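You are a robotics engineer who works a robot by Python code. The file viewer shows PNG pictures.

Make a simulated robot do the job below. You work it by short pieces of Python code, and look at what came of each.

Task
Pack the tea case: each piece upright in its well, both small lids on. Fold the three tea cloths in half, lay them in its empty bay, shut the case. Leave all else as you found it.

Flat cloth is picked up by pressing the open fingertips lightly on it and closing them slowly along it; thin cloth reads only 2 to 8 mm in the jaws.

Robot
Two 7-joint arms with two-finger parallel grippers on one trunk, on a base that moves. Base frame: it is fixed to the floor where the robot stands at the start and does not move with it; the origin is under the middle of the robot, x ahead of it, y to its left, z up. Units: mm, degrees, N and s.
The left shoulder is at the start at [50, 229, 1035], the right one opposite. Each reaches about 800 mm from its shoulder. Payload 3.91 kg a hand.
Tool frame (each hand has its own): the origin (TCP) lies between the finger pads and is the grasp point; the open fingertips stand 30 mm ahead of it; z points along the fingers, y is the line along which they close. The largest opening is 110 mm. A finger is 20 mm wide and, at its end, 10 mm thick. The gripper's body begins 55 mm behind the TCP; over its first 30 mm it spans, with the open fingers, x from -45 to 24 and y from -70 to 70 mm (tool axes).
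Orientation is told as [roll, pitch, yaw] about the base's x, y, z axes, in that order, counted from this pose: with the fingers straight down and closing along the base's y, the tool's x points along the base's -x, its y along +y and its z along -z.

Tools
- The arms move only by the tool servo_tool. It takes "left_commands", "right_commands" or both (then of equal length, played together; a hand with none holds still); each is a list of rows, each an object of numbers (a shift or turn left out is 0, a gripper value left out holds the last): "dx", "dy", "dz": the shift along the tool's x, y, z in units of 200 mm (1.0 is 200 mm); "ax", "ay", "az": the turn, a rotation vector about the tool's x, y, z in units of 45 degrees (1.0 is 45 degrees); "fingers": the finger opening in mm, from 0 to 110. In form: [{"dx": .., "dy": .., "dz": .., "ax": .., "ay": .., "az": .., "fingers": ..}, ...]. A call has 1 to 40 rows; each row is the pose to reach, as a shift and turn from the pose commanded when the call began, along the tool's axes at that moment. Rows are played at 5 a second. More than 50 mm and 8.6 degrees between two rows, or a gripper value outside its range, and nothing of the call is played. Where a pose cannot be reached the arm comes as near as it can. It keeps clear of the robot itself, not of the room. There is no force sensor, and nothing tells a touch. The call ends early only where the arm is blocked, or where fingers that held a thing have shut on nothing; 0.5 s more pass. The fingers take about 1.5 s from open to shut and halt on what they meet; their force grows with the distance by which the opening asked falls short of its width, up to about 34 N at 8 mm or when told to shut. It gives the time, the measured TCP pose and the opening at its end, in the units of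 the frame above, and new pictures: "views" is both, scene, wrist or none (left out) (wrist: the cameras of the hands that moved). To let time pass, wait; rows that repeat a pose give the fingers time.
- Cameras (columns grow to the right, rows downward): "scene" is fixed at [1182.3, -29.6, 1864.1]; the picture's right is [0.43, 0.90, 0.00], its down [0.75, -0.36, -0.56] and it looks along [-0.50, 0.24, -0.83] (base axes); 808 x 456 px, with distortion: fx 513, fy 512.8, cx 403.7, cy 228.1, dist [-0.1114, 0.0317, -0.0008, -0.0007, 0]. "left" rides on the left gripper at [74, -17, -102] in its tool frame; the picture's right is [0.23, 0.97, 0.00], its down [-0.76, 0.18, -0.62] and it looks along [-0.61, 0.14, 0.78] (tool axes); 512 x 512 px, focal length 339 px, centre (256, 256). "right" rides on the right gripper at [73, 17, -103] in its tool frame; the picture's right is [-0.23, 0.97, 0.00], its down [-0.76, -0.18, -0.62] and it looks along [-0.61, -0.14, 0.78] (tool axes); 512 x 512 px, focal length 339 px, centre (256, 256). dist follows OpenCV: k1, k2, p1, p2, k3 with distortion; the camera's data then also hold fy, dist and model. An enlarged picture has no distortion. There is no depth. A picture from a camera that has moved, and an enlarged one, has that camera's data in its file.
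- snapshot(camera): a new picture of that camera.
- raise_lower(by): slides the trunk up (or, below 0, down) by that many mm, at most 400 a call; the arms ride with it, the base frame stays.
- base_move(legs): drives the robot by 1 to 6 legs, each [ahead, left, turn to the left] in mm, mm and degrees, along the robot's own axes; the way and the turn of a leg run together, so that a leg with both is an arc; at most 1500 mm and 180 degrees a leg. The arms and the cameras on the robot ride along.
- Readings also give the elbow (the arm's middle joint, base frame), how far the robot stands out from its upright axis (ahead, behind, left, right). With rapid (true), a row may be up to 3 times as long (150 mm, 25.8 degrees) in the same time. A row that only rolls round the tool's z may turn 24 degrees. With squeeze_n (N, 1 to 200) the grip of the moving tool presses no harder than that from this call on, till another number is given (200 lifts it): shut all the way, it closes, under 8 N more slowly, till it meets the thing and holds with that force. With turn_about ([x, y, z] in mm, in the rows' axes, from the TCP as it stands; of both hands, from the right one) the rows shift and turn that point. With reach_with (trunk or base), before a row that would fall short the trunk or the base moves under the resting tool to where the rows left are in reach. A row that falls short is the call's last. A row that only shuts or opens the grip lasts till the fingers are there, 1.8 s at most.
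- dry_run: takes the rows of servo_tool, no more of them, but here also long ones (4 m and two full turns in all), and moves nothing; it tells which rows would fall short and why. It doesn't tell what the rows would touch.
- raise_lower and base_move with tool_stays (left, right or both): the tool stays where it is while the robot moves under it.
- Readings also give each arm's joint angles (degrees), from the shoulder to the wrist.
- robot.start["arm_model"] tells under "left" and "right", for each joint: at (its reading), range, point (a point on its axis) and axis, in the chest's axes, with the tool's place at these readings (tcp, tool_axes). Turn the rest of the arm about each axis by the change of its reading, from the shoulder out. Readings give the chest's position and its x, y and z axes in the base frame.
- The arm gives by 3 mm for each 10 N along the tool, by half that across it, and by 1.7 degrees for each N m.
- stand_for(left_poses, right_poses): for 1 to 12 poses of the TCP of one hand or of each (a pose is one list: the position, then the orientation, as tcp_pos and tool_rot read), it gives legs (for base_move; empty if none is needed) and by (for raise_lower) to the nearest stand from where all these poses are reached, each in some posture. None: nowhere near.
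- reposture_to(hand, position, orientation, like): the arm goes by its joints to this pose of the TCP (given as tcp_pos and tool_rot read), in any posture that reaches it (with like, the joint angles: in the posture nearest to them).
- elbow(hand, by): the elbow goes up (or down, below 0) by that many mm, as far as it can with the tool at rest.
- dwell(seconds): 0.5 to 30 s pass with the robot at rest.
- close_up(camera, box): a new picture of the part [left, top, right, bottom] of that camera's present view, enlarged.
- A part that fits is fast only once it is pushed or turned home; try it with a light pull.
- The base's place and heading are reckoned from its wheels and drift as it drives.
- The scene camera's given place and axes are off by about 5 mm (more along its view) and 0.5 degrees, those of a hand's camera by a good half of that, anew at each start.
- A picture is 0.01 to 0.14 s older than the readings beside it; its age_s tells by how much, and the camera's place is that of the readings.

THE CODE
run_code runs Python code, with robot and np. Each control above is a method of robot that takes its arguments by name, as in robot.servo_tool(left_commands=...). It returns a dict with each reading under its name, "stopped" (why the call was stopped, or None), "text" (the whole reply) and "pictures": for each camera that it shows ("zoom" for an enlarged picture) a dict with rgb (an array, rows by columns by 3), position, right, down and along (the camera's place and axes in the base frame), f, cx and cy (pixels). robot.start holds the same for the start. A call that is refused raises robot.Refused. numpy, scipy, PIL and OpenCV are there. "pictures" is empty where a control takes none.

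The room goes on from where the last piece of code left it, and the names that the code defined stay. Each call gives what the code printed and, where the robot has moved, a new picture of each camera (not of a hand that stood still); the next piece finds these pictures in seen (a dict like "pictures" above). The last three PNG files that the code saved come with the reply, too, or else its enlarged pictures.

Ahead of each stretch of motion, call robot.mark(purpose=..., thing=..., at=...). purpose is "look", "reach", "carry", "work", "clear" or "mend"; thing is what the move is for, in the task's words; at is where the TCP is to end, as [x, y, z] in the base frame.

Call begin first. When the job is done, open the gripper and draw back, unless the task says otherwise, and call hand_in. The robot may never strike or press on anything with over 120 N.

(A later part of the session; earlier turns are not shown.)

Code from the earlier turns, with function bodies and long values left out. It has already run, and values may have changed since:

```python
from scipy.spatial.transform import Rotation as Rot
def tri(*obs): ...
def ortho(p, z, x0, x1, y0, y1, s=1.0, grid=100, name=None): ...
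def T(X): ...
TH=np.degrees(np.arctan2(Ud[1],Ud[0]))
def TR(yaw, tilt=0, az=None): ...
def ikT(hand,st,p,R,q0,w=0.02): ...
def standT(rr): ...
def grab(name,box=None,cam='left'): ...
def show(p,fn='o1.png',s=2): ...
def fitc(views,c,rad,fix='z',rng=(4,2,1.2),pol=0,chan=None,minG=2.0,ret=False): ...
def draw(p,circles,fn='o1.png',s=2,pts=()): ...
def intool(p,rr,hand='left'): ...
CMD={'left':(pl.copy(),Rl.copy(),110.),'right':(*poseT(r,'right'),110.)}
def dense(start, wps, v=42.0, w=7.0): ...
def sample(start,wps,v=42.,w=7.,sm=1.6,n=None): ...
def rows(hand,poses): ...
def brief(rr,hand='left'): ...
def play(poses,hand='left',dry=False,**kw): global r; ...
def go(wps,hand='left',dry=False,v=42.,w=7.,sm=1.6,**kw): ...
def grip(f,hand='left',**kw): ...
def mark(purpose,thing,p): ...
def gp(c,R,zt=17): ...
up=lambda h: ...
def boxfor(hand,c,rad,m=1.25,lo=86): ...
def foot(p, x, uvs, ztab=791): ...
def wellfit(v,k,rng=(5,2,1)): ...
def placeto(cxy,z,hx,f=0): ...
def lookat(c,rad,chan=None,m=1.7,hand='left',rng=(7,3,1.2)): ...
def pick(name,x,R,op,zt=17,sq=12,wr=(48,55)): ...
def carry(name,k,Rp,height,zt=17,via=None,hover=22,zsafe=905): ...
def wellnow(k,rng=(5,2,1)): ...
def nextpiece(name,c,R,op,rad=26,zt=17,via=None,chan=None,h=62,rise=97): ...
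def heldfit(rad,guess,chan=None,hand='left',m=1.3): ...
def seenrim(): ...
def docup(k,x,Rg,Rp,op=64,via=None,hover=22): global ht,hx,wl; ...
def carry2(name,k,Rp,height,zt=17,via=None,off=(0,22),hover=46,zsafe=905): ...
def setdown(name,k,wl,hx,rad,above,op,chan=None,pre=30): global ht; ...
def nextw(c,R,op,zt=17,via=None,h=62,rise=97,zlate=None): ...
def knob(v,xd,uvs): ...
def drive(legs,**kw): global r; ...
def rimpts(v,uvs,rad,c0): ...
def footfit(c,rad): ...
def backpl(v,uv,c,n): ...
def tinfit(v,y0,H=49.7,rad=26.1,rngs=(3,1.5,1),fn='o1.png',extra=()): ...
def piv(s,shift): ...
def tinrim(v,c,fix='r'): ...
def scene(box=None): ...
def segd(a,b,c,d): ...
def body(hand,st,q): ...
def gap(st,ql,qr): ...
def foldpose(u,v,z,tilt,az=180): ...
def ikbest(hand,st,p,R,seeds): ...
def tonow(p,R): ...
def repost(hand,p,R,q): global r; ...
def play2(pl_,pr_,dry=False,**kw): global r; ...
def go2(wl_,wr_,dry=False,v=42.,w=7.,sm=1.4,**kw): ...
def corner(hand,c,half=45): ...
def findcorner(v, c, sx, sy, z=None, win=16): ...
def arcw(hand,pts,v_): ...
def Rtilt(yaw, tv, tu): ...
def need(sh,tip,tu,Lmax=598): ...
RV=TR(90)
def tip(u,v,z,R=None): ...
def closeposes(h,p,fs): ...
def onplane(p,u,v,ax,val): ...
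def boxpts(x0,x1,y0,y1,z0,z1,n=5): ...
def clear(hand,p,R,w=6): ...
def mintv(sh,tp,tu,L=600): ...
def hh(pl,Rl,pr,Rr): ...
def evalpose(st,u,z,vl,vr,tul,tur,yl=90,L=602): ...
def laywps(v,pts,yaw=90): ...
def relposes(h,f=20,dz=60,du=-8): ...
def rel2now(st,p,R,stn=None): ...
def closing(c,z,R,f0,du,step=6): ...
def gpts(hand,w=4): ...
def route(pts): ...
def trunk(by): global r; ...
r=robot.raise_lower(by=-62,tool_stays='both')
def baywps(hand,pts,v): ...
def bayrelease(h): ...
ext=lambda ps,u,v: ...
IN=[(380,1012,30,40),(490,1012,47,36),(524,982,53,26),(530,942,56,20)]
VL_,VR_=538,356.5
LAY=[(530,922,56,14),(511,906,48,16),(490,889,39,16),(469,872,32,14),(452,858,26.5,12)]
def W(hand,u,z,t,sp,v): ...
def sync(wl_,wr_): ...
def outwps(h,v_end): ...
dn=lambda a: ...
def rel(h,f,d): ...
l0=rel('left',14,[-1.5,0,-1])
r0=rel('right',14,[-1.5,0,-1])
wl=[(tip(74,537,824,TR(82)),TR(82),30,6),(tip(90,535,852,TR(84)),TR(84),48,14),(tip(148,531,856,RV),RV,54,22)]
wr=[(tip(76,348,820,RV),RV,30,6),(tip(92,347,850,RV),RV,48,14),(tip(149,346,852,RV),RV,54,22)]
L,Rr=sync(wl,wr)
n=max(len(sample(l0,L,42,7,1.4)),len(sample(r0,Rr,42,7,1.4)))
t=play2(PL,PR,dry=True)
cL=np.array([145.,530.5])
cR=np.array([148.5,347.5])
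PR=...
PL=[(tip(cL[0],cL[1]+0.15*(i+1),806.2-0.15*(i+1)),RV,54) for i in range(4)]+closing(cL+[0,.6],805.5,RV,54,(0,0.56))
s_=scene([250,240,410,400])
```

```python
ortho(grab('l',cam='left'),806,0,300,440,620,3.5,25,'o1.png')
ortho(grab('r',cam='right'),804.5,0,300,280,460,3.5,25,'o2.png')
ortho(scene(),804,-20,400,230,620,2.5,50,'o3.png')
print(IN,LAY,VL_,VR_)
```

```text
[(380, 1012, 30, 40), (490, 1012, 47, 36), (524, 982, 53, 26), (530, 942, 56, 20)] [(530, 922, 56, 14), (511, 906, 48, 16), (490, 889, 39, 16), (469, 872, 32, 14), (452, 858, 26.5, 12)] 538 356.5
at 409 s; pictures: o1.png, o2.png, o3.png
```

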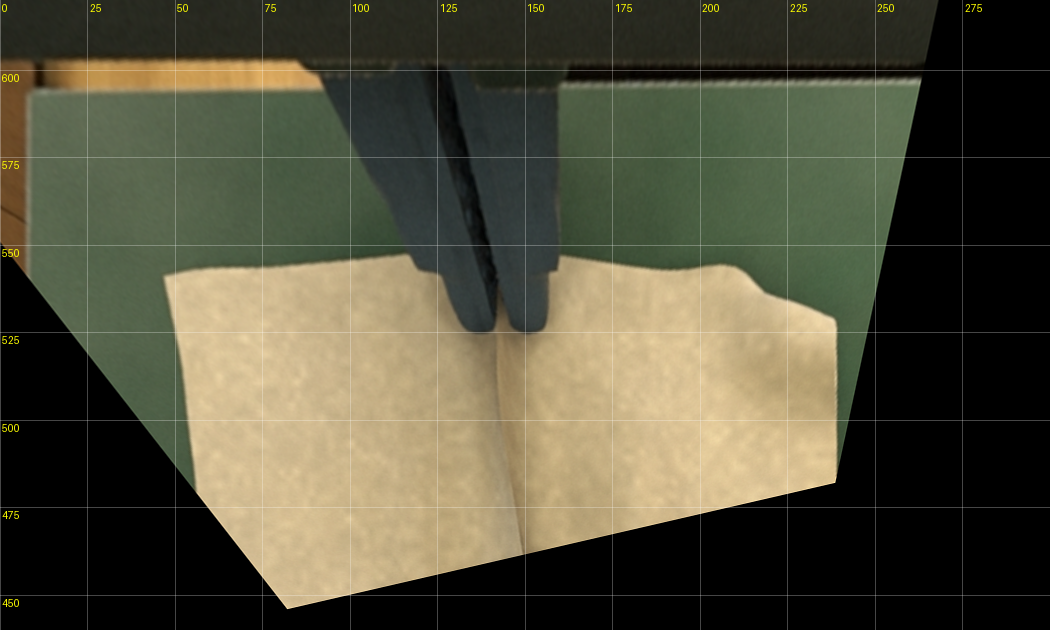

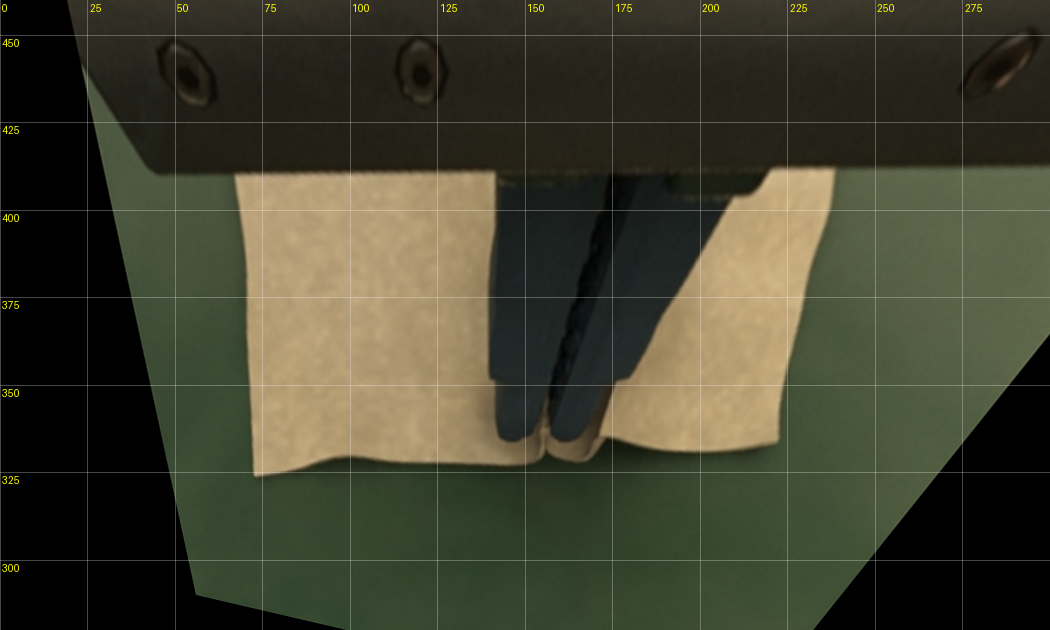

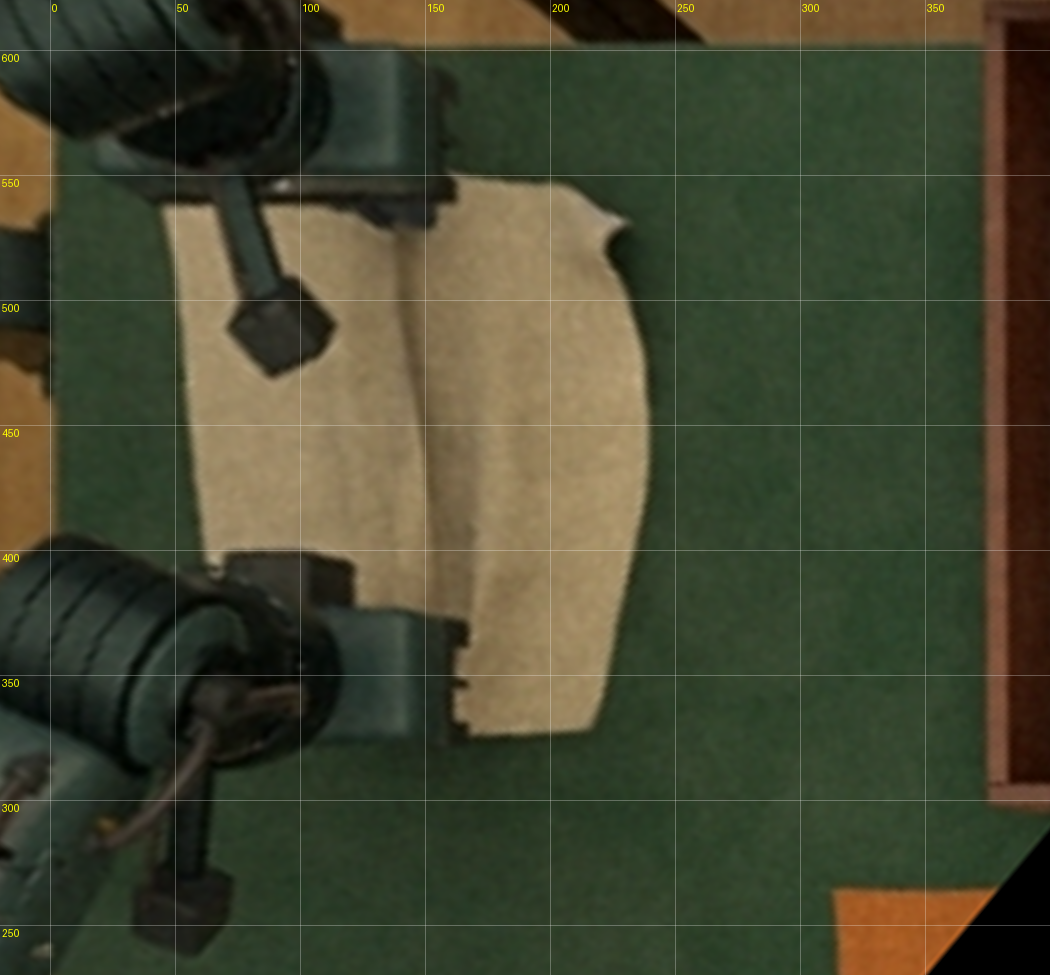

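```python
VL_,VR_=536,346
UP=[(152,860,0,18),(190,945,6,30),(280,1000,18,36)]
IN=[(380,1008,30,40),(490,1008,47,36),(524,980,53,26),(530,940,56,20)]
LAY=[(531,909,56,16),(511,896,48,16),(489,883,39,16),(469,869,32,14),(453,858,26.5,12)]
t=go2(baywps('left',UP+IN+LAY,VL_),baywps('right',UP+IN+LAY,VR_),dry=True)
st=standT(r);print(st[0])
for dz in (0,-30,-62):
    s2=(st[0]+[0,0,dz],st[1])
    for h,v in(('left',VL_),('right',VR_)):
        q=np.array(r[h+'_joint angles'])
        o=[]
        for w_ in baywps(h,UP+IN+LAY,v):
            q,e1,e2,el=ikT(h,s2,w_[0],w_[1],q);o.append((round(q[3]),e1))
        print(dz,h,o)
```

```text
27 left hand would fall short: row 20, 21, 22, 23, 24, 25, 26, 27 (row 20: the arm is stretched; short by 9.0 mm and 0.0 degrees; the last pose is in reach with the trunk moved by -100.0 mm; with reach_with the robot looks for a place from which the rows are in reach)
right hand would fall short: row 17, 18, 19, 20, 21, 22, 23, 24, 25, 26, 27 (row 17: the arm is stretched; short by 19.0 mm and 2.0 degrees; no clear posture reaches the last pose from here; it does with the base 100.0 mm ahead and 0.0 to the left; with reach_with the robot looks for a place from which the rows are in reach)
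[-300.1  432.4 1159.6]
0 left [(100, np.float64(0.0)), (99, np.float64(0.0)), (86, np.float64(0.0)), (68, np.float64(0.0)), (41, np.float64(0.0)), (23, np.float64(0.0)), (13, np.float64(0.0)), (8, np.float64(5.4)), (8, np.float64(2.2)), (8, np.float64(3.0)), (8, np.float64(4.1)), (8, np.float64(6.0))]
0 right [(96, np.float64(0.0)), (94, np.float64(0.0)), (81, np.float64(0.0)), (61, np.float64(0.0)), (29, np.float64(0.0)), (8, np.float64(8.9)), (7, np.float64(13.9)), (7, np.float64(20.2)), (7, np.float64(16.5)), (7, np.float64(16.5)), (7, np.float64(17.1)), (7, np.float64(18.6))]
-30 left [(102, np.float64(0.0)), (98, np.float64(0.0)), (84, np.float64(0.0)), (66, np.float64(0.0)), (41, np.float64(0.0)), (25, np.float64(0.0)), (22, np.float64(0.0)), (8, np.float64(0.3)), (2, np.float64(1.4)), (2, np.float64(0.0)), (7, np.float64(0.7)), (8, np.float64(2.6))]
-30 right [(97, np.float64(0.0)), (94, np.float64(0.0)), (79, np.float64(0.0)), (60, np.float64(0.0)), (28, np.float64(0.0)), (8, np.float64(7.4)), (7, np.float64(10.2)), (7, np.float64(15.0)), (7, np.float64(11.9)), (7, np.float64(12.6)), (7, np.float64(13.4)), (7, np.float64(15.0))]
-62 left [(102, np.float64(0.0)), (97, np.float64(0.0)), (82, np.float64(0.0)), (64, np.float64(0.0)), (39, np.float64(0.0)), (25, np.float64(0.0)), (25, np.float64(0.0)), (20, np.float64(0.0)), (23, np.float64(0.0)), (20, np.float64(0.0)), (17, np.float64(0.0)), (8, np.float64(0.3))]
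-62 right [(98, np.float64(0.0)), (93, np.float64(0.0)), (78, np.float64(0.0)), (58, np.float64(0.0)), (25, np.float64(0.0)), (8, np.float64(7.3)), (7, np.float64(7.7)), (7, np.float64(10.9)), (7, np.float64(8.6)), (7, np.float64(9.9)), (7, np.float64(10.9)), (7, np.float64(12.5))]
at 409 s; pictures: scene
```

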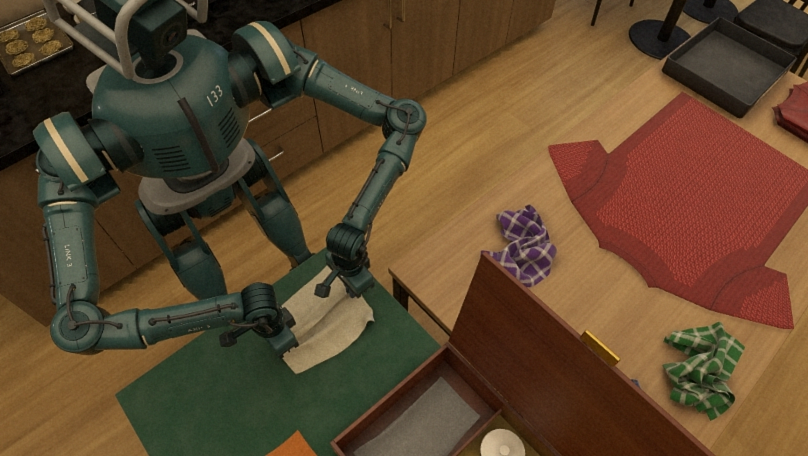

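```python
print(r['robot x, y, heading'],T(r['robot x, y, heading'][:2]),r['robot x, y, heading'][2]-TH,st)
print([k for k in r.keys()])
Rz=lambda a:Rot.from_euler('z',a,degrees=True).as_matrix()
for (du,dv,dh,dz) in [(7,12,1.3,-62),(7,12,2,-62),(7,8,2.3,-62),(7,12,2,-90),(7,0,3.3,-62)]:
    s2=(st[0]+[du,dv,dz],Rz(dh)@st[1])
    for h,v in(('left',VL_),('right',VR_)):
        q=np.array(r[h+'_joint angles'])
        o=[]
        for w_ in baywps(h,UP+IN+LAY,v):
            q,e1,e2,el=ikT(h,s2,w_[0],w_[1],q);o.append((round(q[3]),float(e1)))
        print((du,dv,dh,dz),h,o[4:])
```

```text
[247.6, -122.3, 15.9] [-295.4  431.1] -1.2740153138851564 (array([-300.1,  432.4, 1159.6]), array([[ 1.,  0., -0.],
       [-0.,  1., -0.],
       [ 0.,  0.,  1.]]))
['stopped', 'text', 'clock', 'left_tcp_pos', 'left_tool_rot', 'left_gripper_width', 'left_joint angles', 'left_elbow', 'right_tcp_pos', 'right_tool_rot', 'right_gripper_width', 'right_joint angles', 'right_elbow', "left joints allow a turn about the tool's z of", "right joints allow a turn about the tool's z of", 'trunk travel left (down, up)', 'robot x, y, heading', 'stands out', 'chest position', 'chest axes', 'pictures']
(7, 12, 1.3, -62) left [(38, 0.0), (24, 0.0), (24, 0.0), (18, 0.0), (22, 0.0), (18, 0.0), (14, 0.0), (8, 1.1)]
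(7, 12, 1.3, -62) right [(38, 0.0), (24, 0.0), (24, 0.0), (18, 0.0), (22, 0.0), (18, 0.0), (14, 0.0), (8, 1.1)]
(7, 12, 2, -62) left [(36, 0.0), (19, 0.0), (19, 0.0), (9, 0.2), (2, 1.1), (7, 0.2), (8, 1.5), (8, 3.3)]
(7, 12, 2, -62) right [(40, 0.0), (27, 0.0), (27, 0.0), (23, 0.0), (26, 0.0), (23, 0.0), (20, 0.0), (15, 0.0)]
(7, 8, 2.3, -62) left [(36, 0.0), (18, 0.0), (19, 0.0), (8, 0.5), (2, 0.8), (7, 0.4), (8, 1.8), (8, 3.6)]
(7, 8, 2.3, -62) right [(41, 0.0), (28, 0.0), (28, 0.0), (23, 0.0), (26, 0.0), (24, 0.0), (21, 0.0), (16, 0.0)]
(7, 12, 2, -90) left [(33, 0.0), (16, 0.0), (21, 0.0), (17, 0.0), (20, 0.0), (14, 0.0), (8, 0.6), (8, 2.4)]
(7, 12, 2, -90) right [(38, 0.0), (26, 0.0), (28, 0.0), (26, 0.0), (28, 0.0), (25, 0.0), (22, 0.0), (18, 0.0)]
(7, 0, 3.3, -62) left [(34, 0.0), (12, 0.1), (12, 0.0), (8, 2.6), (8, 0.6), (8, 2.4), (8, 3.6), (8, 5.4)]
(7, 0, 3.3, -62) right [(42, 0.0), (30, 0.0), (30, 0.0), (26, 0.0), (29, 0.0), (26, 0.0), (24, 0.0), (21, 0.0)]
at 409 s; pictures: none, as the robot has not moved
```

```python
mark('mend','beige tea cloth',tip(280,536,1003))
UP=[(150,850,0,16),(180,935,5,28),(280,1000,18,34)]
L,Rr=sync(baywps('left',UP,VL_),baywps('right',UP,VR_))
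t=go2(L,Rr,dry=True)
if 'every row' in t:
    go2(L,Rr)
    s_=scene([280,240,440,400]);show(s_,'o3.png',1.5)
    show(grab('l',cam='left'),'o1.png',1.5);show(grab('z',[150,40,370,260],'right'),'o2.png',1.5)
```

```text
11 every row is in reach
t=411.7 left tcp [ 268.3  536.1 1030.6] err [ 0.6  0.1 -0.9] 0.1 w 2.4 q [ 91.  28. -82.  86.  75. -89. 148.] elb [  41.  781. 1167.] chest z 1159.9 
t=411.7 right tcp [ 271.7  344.  1030.4] err [ 1.  -2.   1.9] 0.1 w 2.8 q [ 89.  21. -80.  81.  72. -90. -33.] elb [  40.  103. 1160.] chest z 1159.9
at 413 s; pictures: scene, right, left, o3.png, o1.png, o2.png
```

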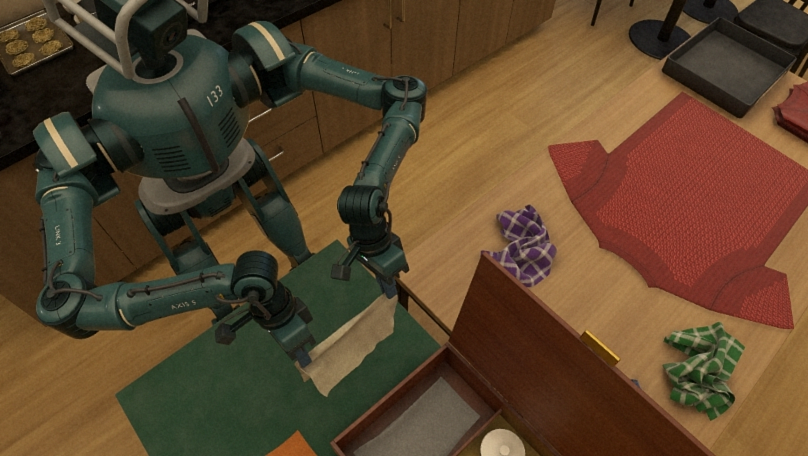

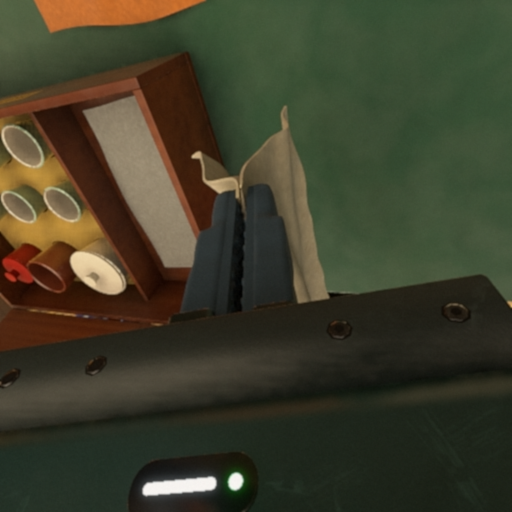

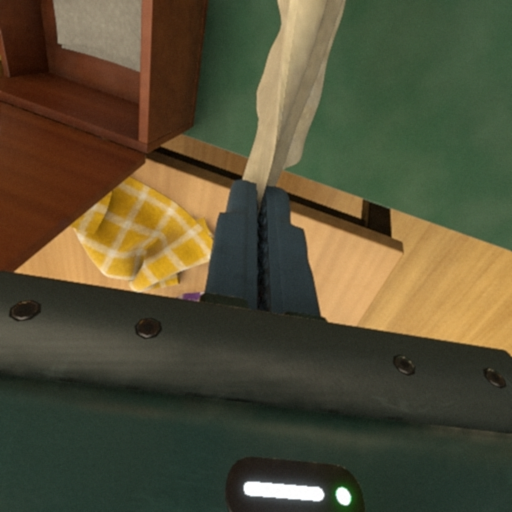

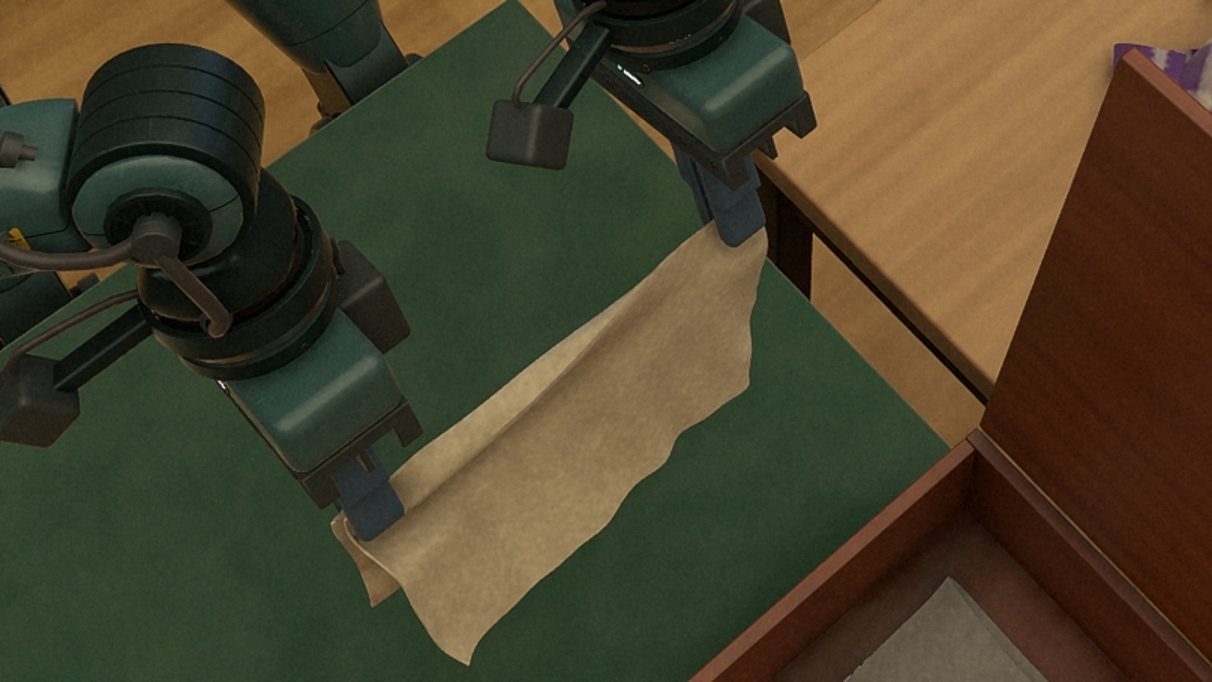

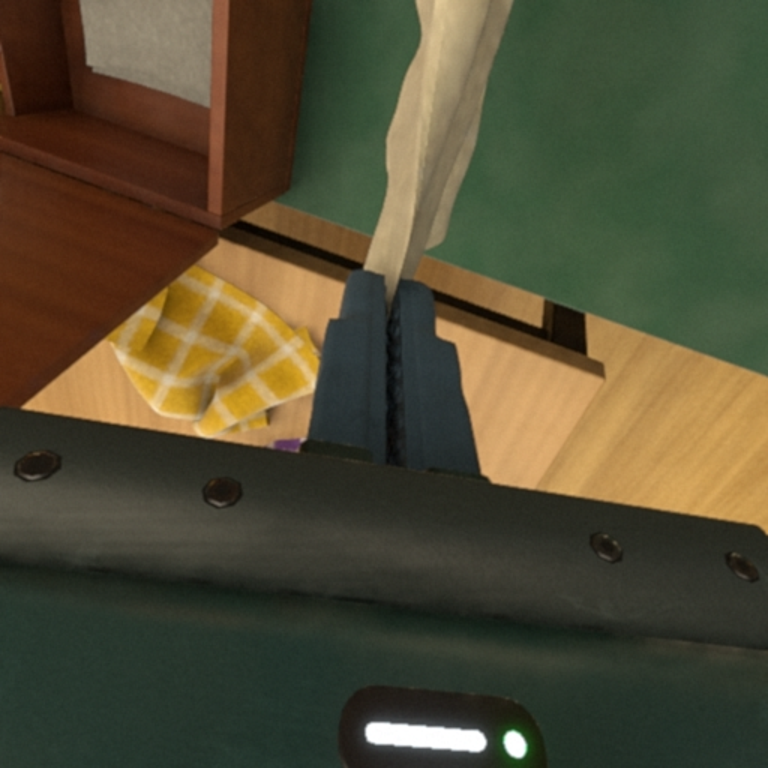

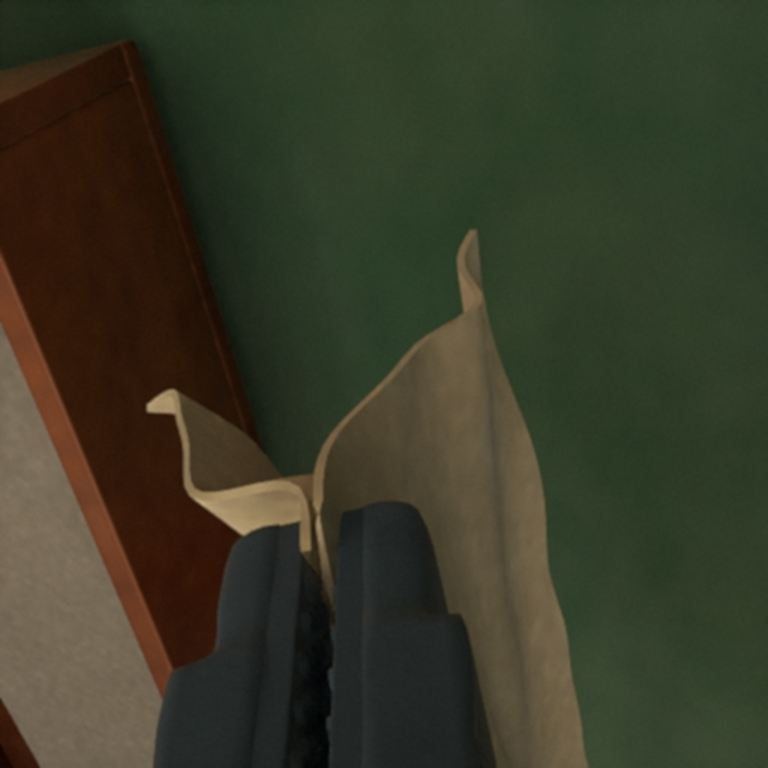

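```python
z=grab('z',[150,40,370,260],'right')
A=tri((s_,468/1.5,663/1.5),(z,147/1.5,405/1.5));B=tri((s_,373/1.5,605/1.5),(z,474/1.5,230/1.5))
print(A,B)
print(tri((s_,400/1.5,585/1.5),(z,190/1.5,490/1.5)),tri((s_,343/1.5,518/1.5),(z,310/1.5,510/1.5)))
print(onplane(s_,748/1.5,388/1.5,0,283))
s3=scene([290,335,350,400]);show(s3,'o1.png',2)
s4=scene([350,280,410,350]);show(s4,'o2.png',2)
```

```text
(array([341.7, 341.5, 945.4]), [0.9, 0.9]) (array([285.1, 327.4, 918.2]), [1.4, 1.4])
(array([310.9, 336.5, 988.7]), [1.2, 1.2]) (array([ 281.7,  331.5, 1009.8]), [0.9, 0.9])
[283.  543.5 812.7]
at 413 s; pictures: o1.png, o2.png
```

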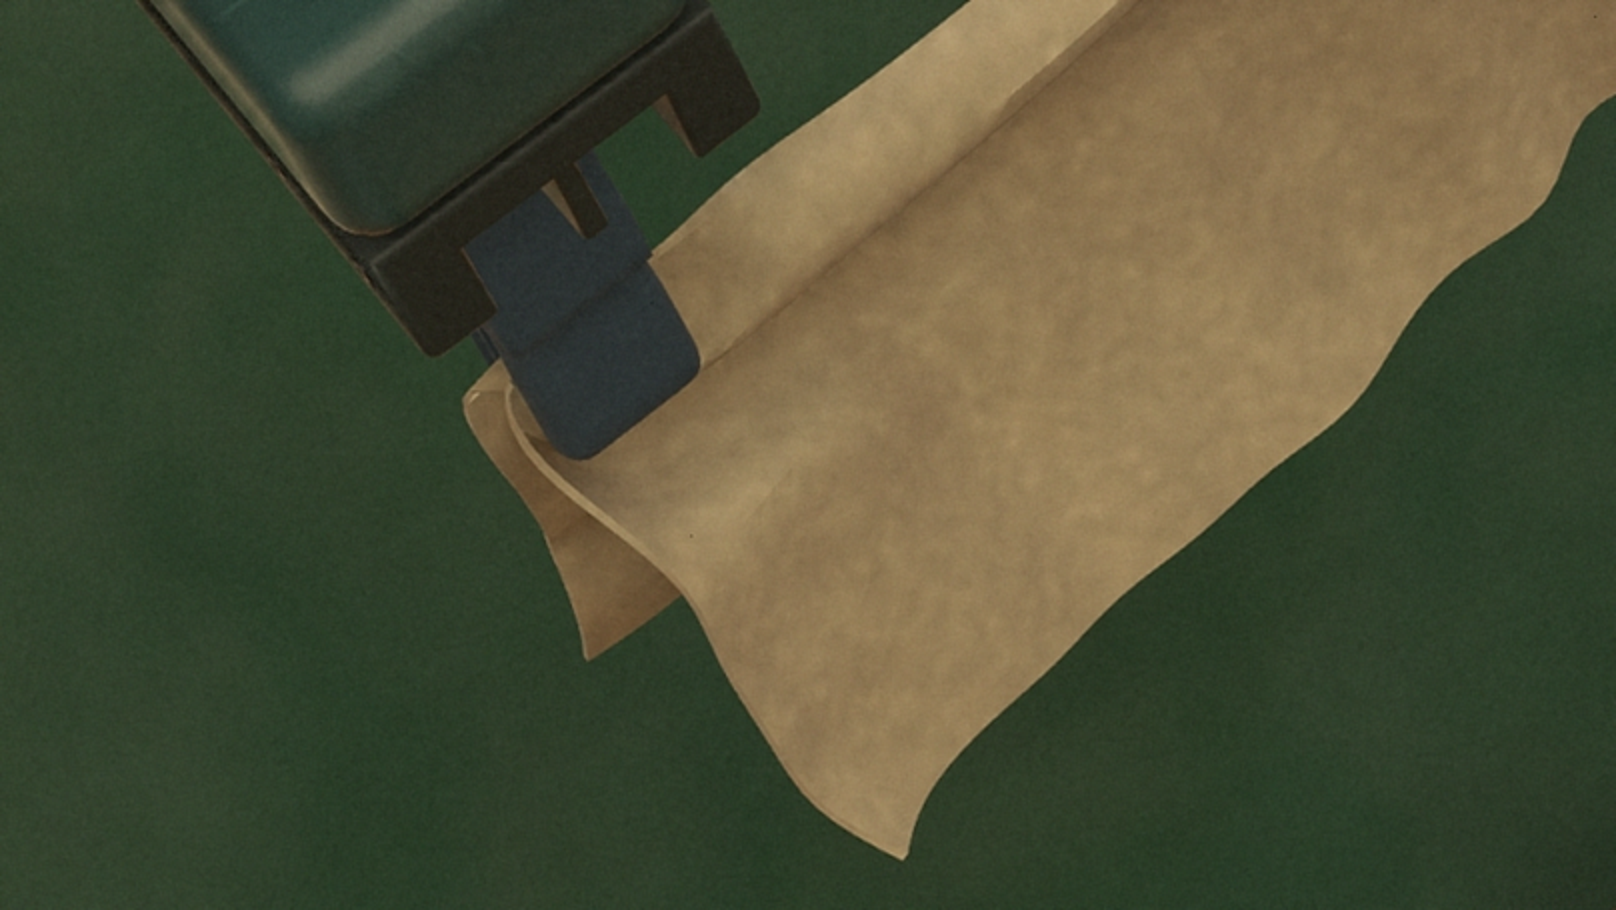

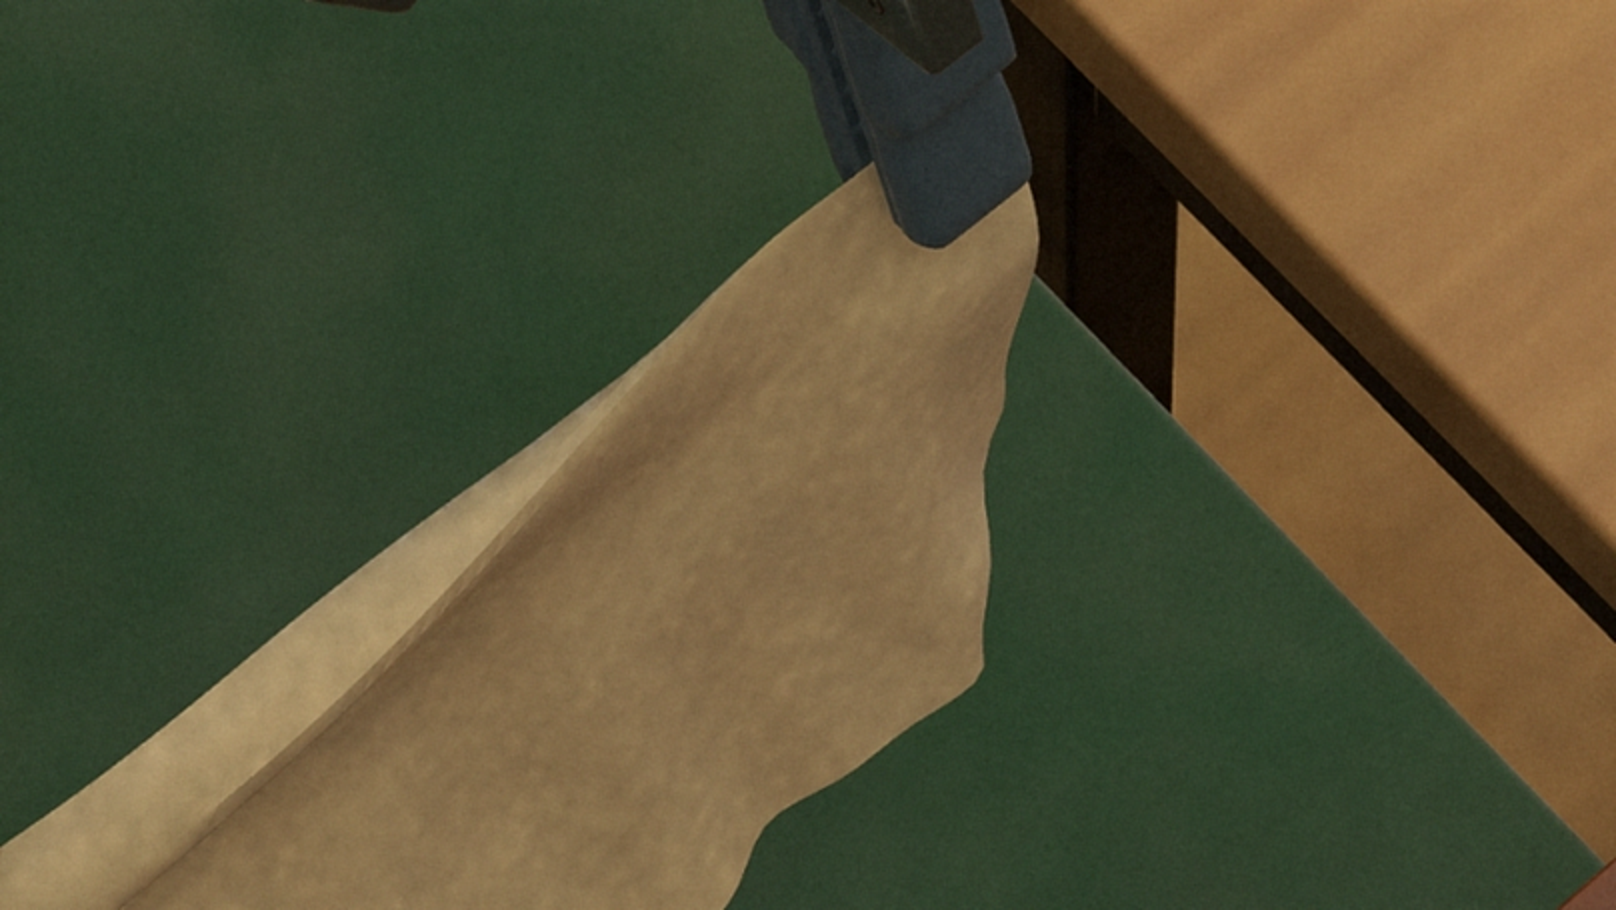

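```python
mark('mend','beige tea cloth',tip(530,536,943))
drive(route([(-288,443,0.1)]))
r=robot.raise_lower(by=-62,tool_stays='both');brief(r);brief(r,'right');print(r['stopped'],standT(r)[0],T(r['robot x, y, heading'][:2]),r['robot x, y, heading'][2]-TH)
pl=grab('l',cam='left');pr=grab('r',cam='right')
ortho(pl,892,350,620,450,650,3,25,'o1.png');ortho(pr,889,350,620,270,600,3,25,'o2.png')
t=go2(baywps('left',IN+LAY,VL_),baywps('right',IN+LAY,VR_),dry=True)
```

```text
base [-292.3  446.7] 0.2 None
t=414.4 left tcp [ 272.9  561.5 1030.2] err [ 0.5  0.1 -0.9] 0.1 w 2.4 q [ 91.  28. -82.  86.  75. -89. 148.] elb [  40.  801. 1166.] chest z 1159.7 
t=416.5 left tcp [ 272.4  561.1 1031.3] err [ 0.  -0.2  0.2] 0.1 w 2.4 q [ 97.  26. -79.  82.  79. -95. 146.] elb [  41.  793. 1135.] chest z 1095.6 
t=416.5 right tcp [ 280.   369.4 1031.4] err [ 0.2 -2.2  2.8] 0.1 w 2.8 q [ 96.  20. -77.  78.  77. -96. -35.] elb [  56.  130. 1130.] chest z 1095.6 
None [-292.4  444.8 1095.6] [-292.3  446.8] 0.2259846861148418
18 every row is in reach
at 417 s; pictures: scene, right, left, o1.png, o2.png
```

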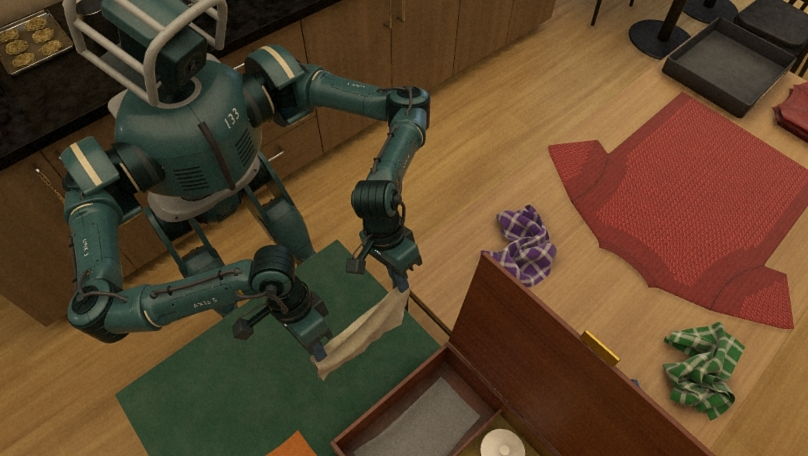

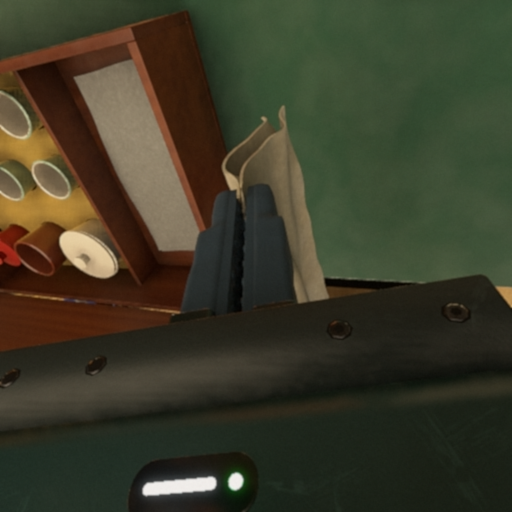

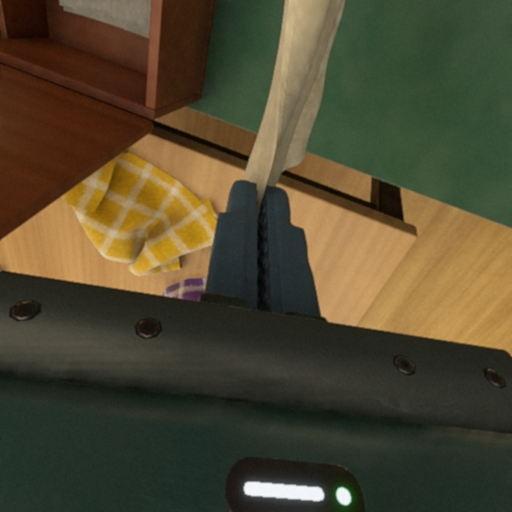

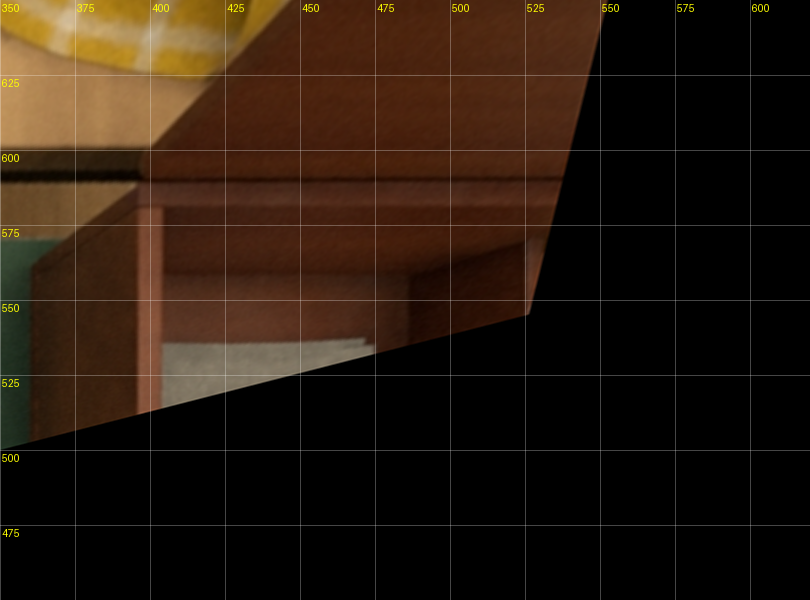

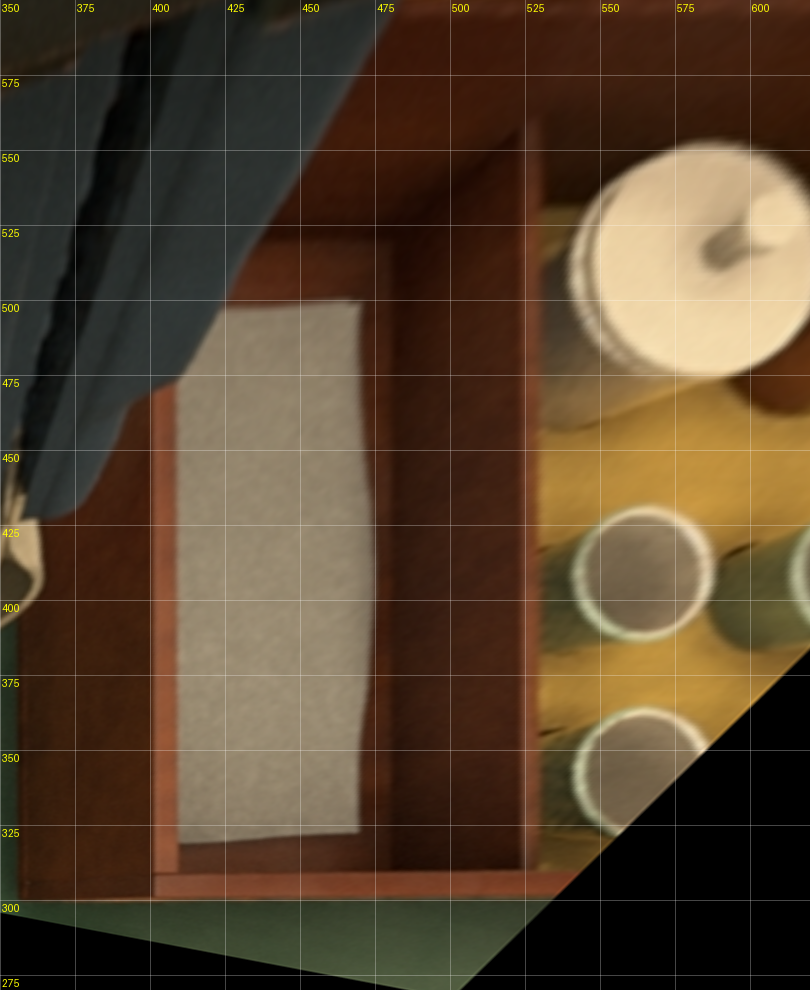

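```python
VL_,VR_=534,344.5
sh=-4.5
INb=[(u+sh,z,t_,sp) for u,z,t_,sp in IN];LAYb=[(u+sh,z,t_,sp) for u,z,t_,sp in LAY]
for h,v in(('left',VL_),('right',VR_)):
    print(h,[clear(h,w_[0]-np.array([sh,-2,0]),w_[1]) for w_ in baywps(h,INb+LAYb,v)])
t=go2(baywps('left',INb,VL_),baywps('right',INb,VR_),dry=True)
if 'every row' in t:
    go2(baywps('left',INb,VL_),baywps('right',INb,VR_))
    s_=scene([330,300,520,456]);show(s_,'o3.png',1.5)
    pl=grab('l',cam='left');pr=grab('r',cam='right')
    show(pl,'o1.png',1.5);show(pr,'o2.png',1.5)
```

```text
left [(54, 'lid'), (37, 'lid'), (29, 'lid'), (20, 'lid'), (14, 'lid'), (14, 'lid'), (14, 'lid'), (16, 'lid'), (5, 'left')]
right [(118, 'left'), (112, 'front'), (85, 'front'), (48, 'front'), (27, 'front'), (25, 'left'), (25, 'front'), (20, 'left'), (5, 'left')]
11 every row is in reach
t=419.4 left tcp [498.3 533.8 959.4] err [ 0.6 -0.2 -0.4] 0.2 w 2.4 q [ 85.  -0. -84.  28.  47. -42. 134.] elb [  65.  655. 1075.] chest z 1099.8 
t=419.4 right tcp [501.7 343.5 958.5] err [ 1.1 -1.   1.7] 0.3 w 2.8 q [ 84.   3. -82.  30.  46. -42. -47.] elb [  68.  223. 1072.] chest z 1099.8
at 420 s; pictures: scene, right, left, o3.png, o1.png, o2.png
```

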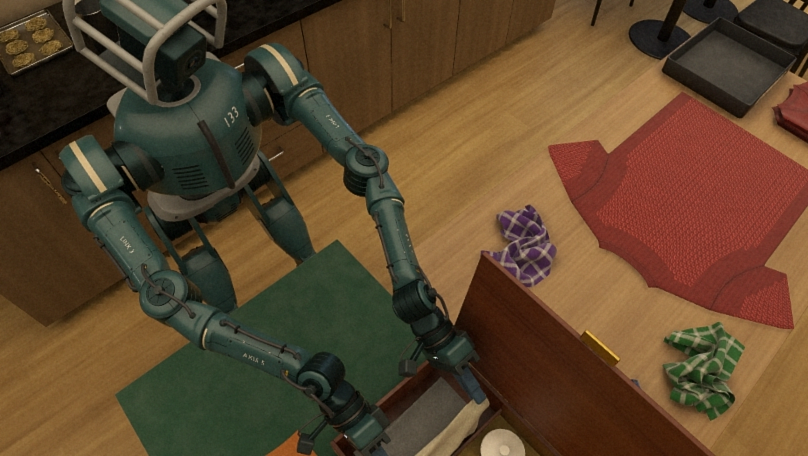

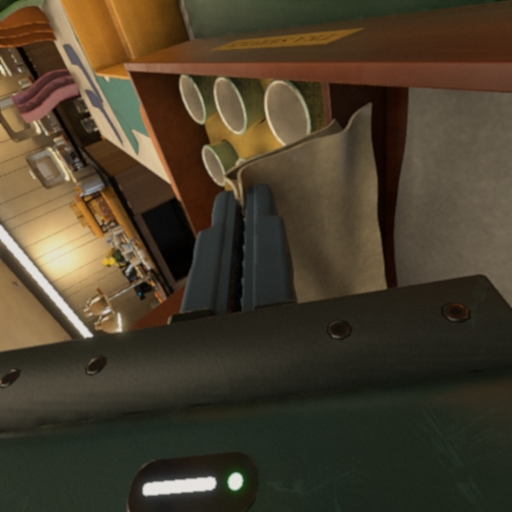

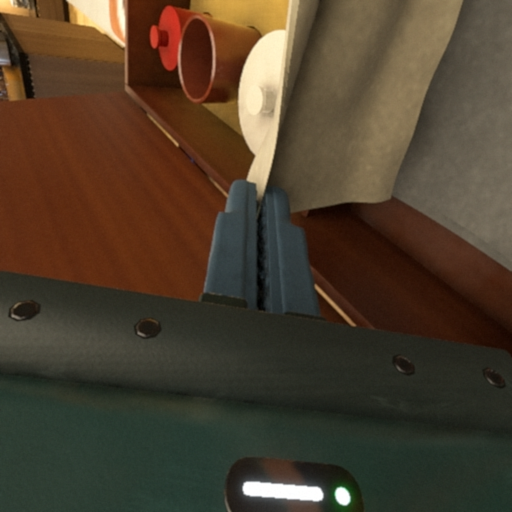

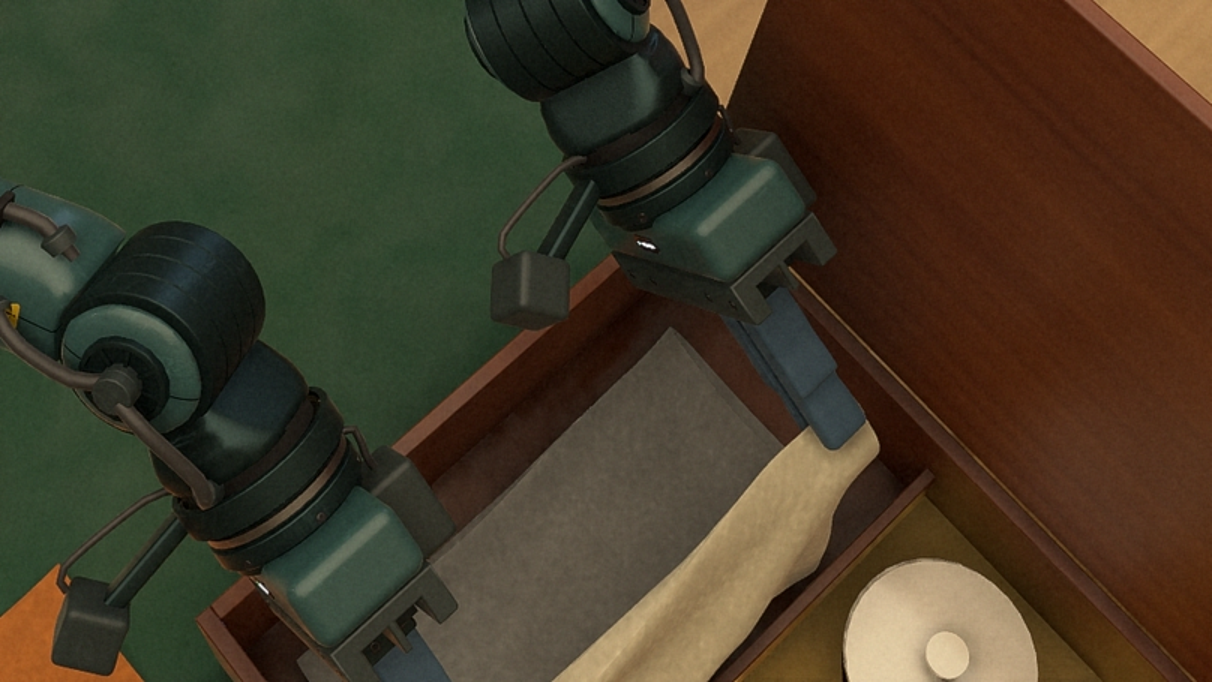

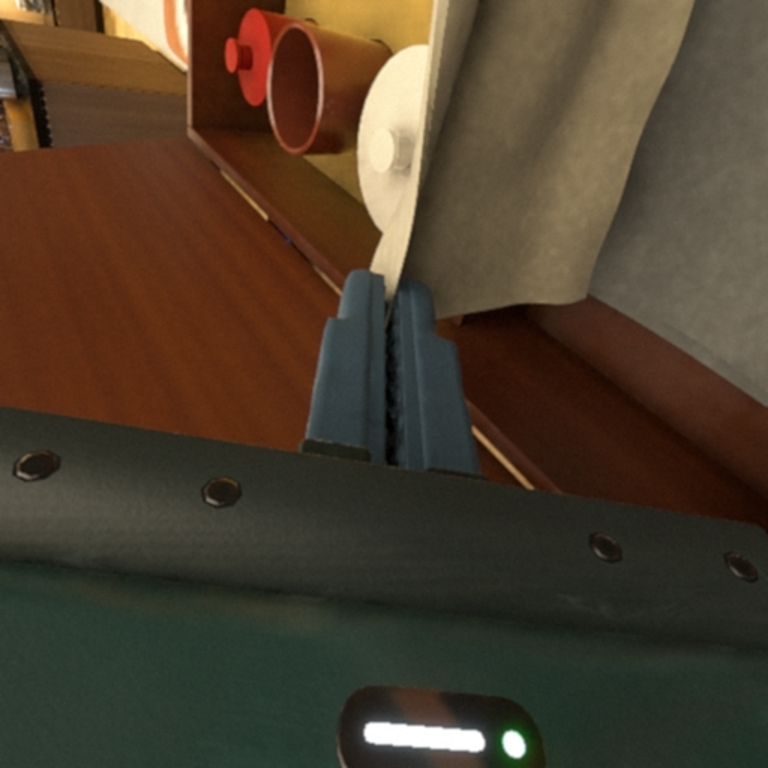

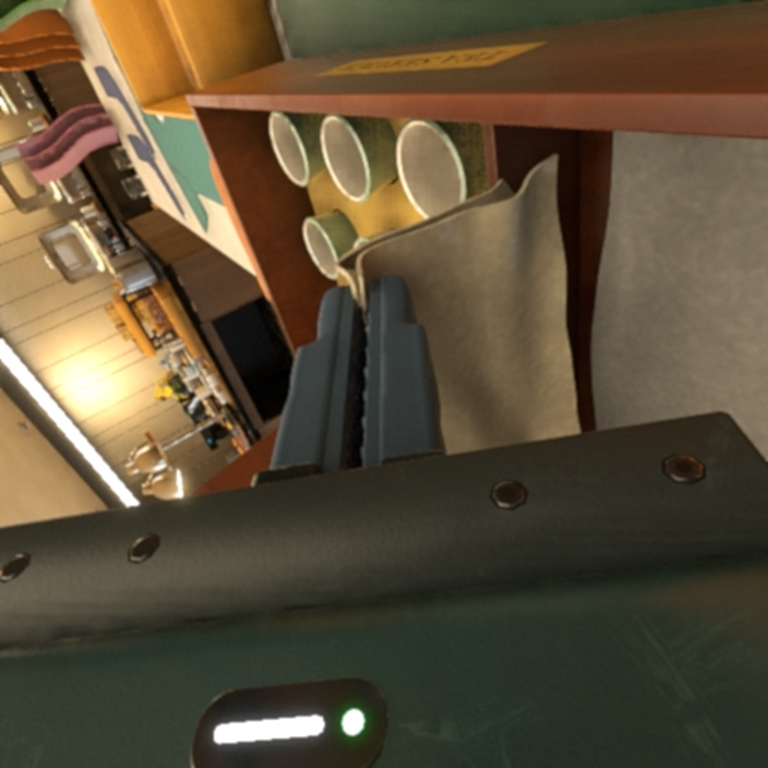

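```python
pl=grab('l',cam='left');pr=grab('r',cam='right')
for v in (541,547,553): print('L',onplane(pl,588/1.5,297/1.5,1,v))
for u in (520,530,540): print('Lmid',onplane(pl,690/1.5,0,0,u),onplane(pl,630/1.5,170/1.5,0,u),onplane(pl,588/1.5,297/1.5,0,u))
for v in (324,330): print('R',onplane(pr,557/1.5,155/1.5,1,v),onplane(pr,502/1.5,180/1.5,1,v+5))
for u in (520,530,540): print('Rmid',onplane(pr,580/1.5,430/1.5,0,u),onplane(pr,557/1.5,155/1.5,0,u))
ortho(pr,814,400,600,290,450,4,25,'o1.png')
show(pl,'o2.png',1.5);show(pr,'o3.png',1.5)
```

```text
L [517.1 541.  840.1]
L [524.2 547.  825.8]
L [531.3 553.  811.5]
Lmid [520.  446.2 864.7] [520.  491.3 851.6] [520.  543.5 834.2]
Lmid [530.  444.6 847.7] [530.  494.4 833.2] [530.  551.9 814.1]
Lmid [540.  443.1 830.8] [540.  497.5 814.9] [540.  560.3 794. ]
R [521.6 324.  873.1] [534.1 329.  884.7]
R [534.3 330.  859. ] [547. 335. 873.]
Rmid [520.  451.  863.4] [520.  323.2 874.9]
Rmid [530.  467.1 851.2] [530.  328.  863.7]
Rmid [540.  483.2 839. ] [540.  332.7 852.5]
at 420 s; pictures: o1.png, o2.png, o3.png
```

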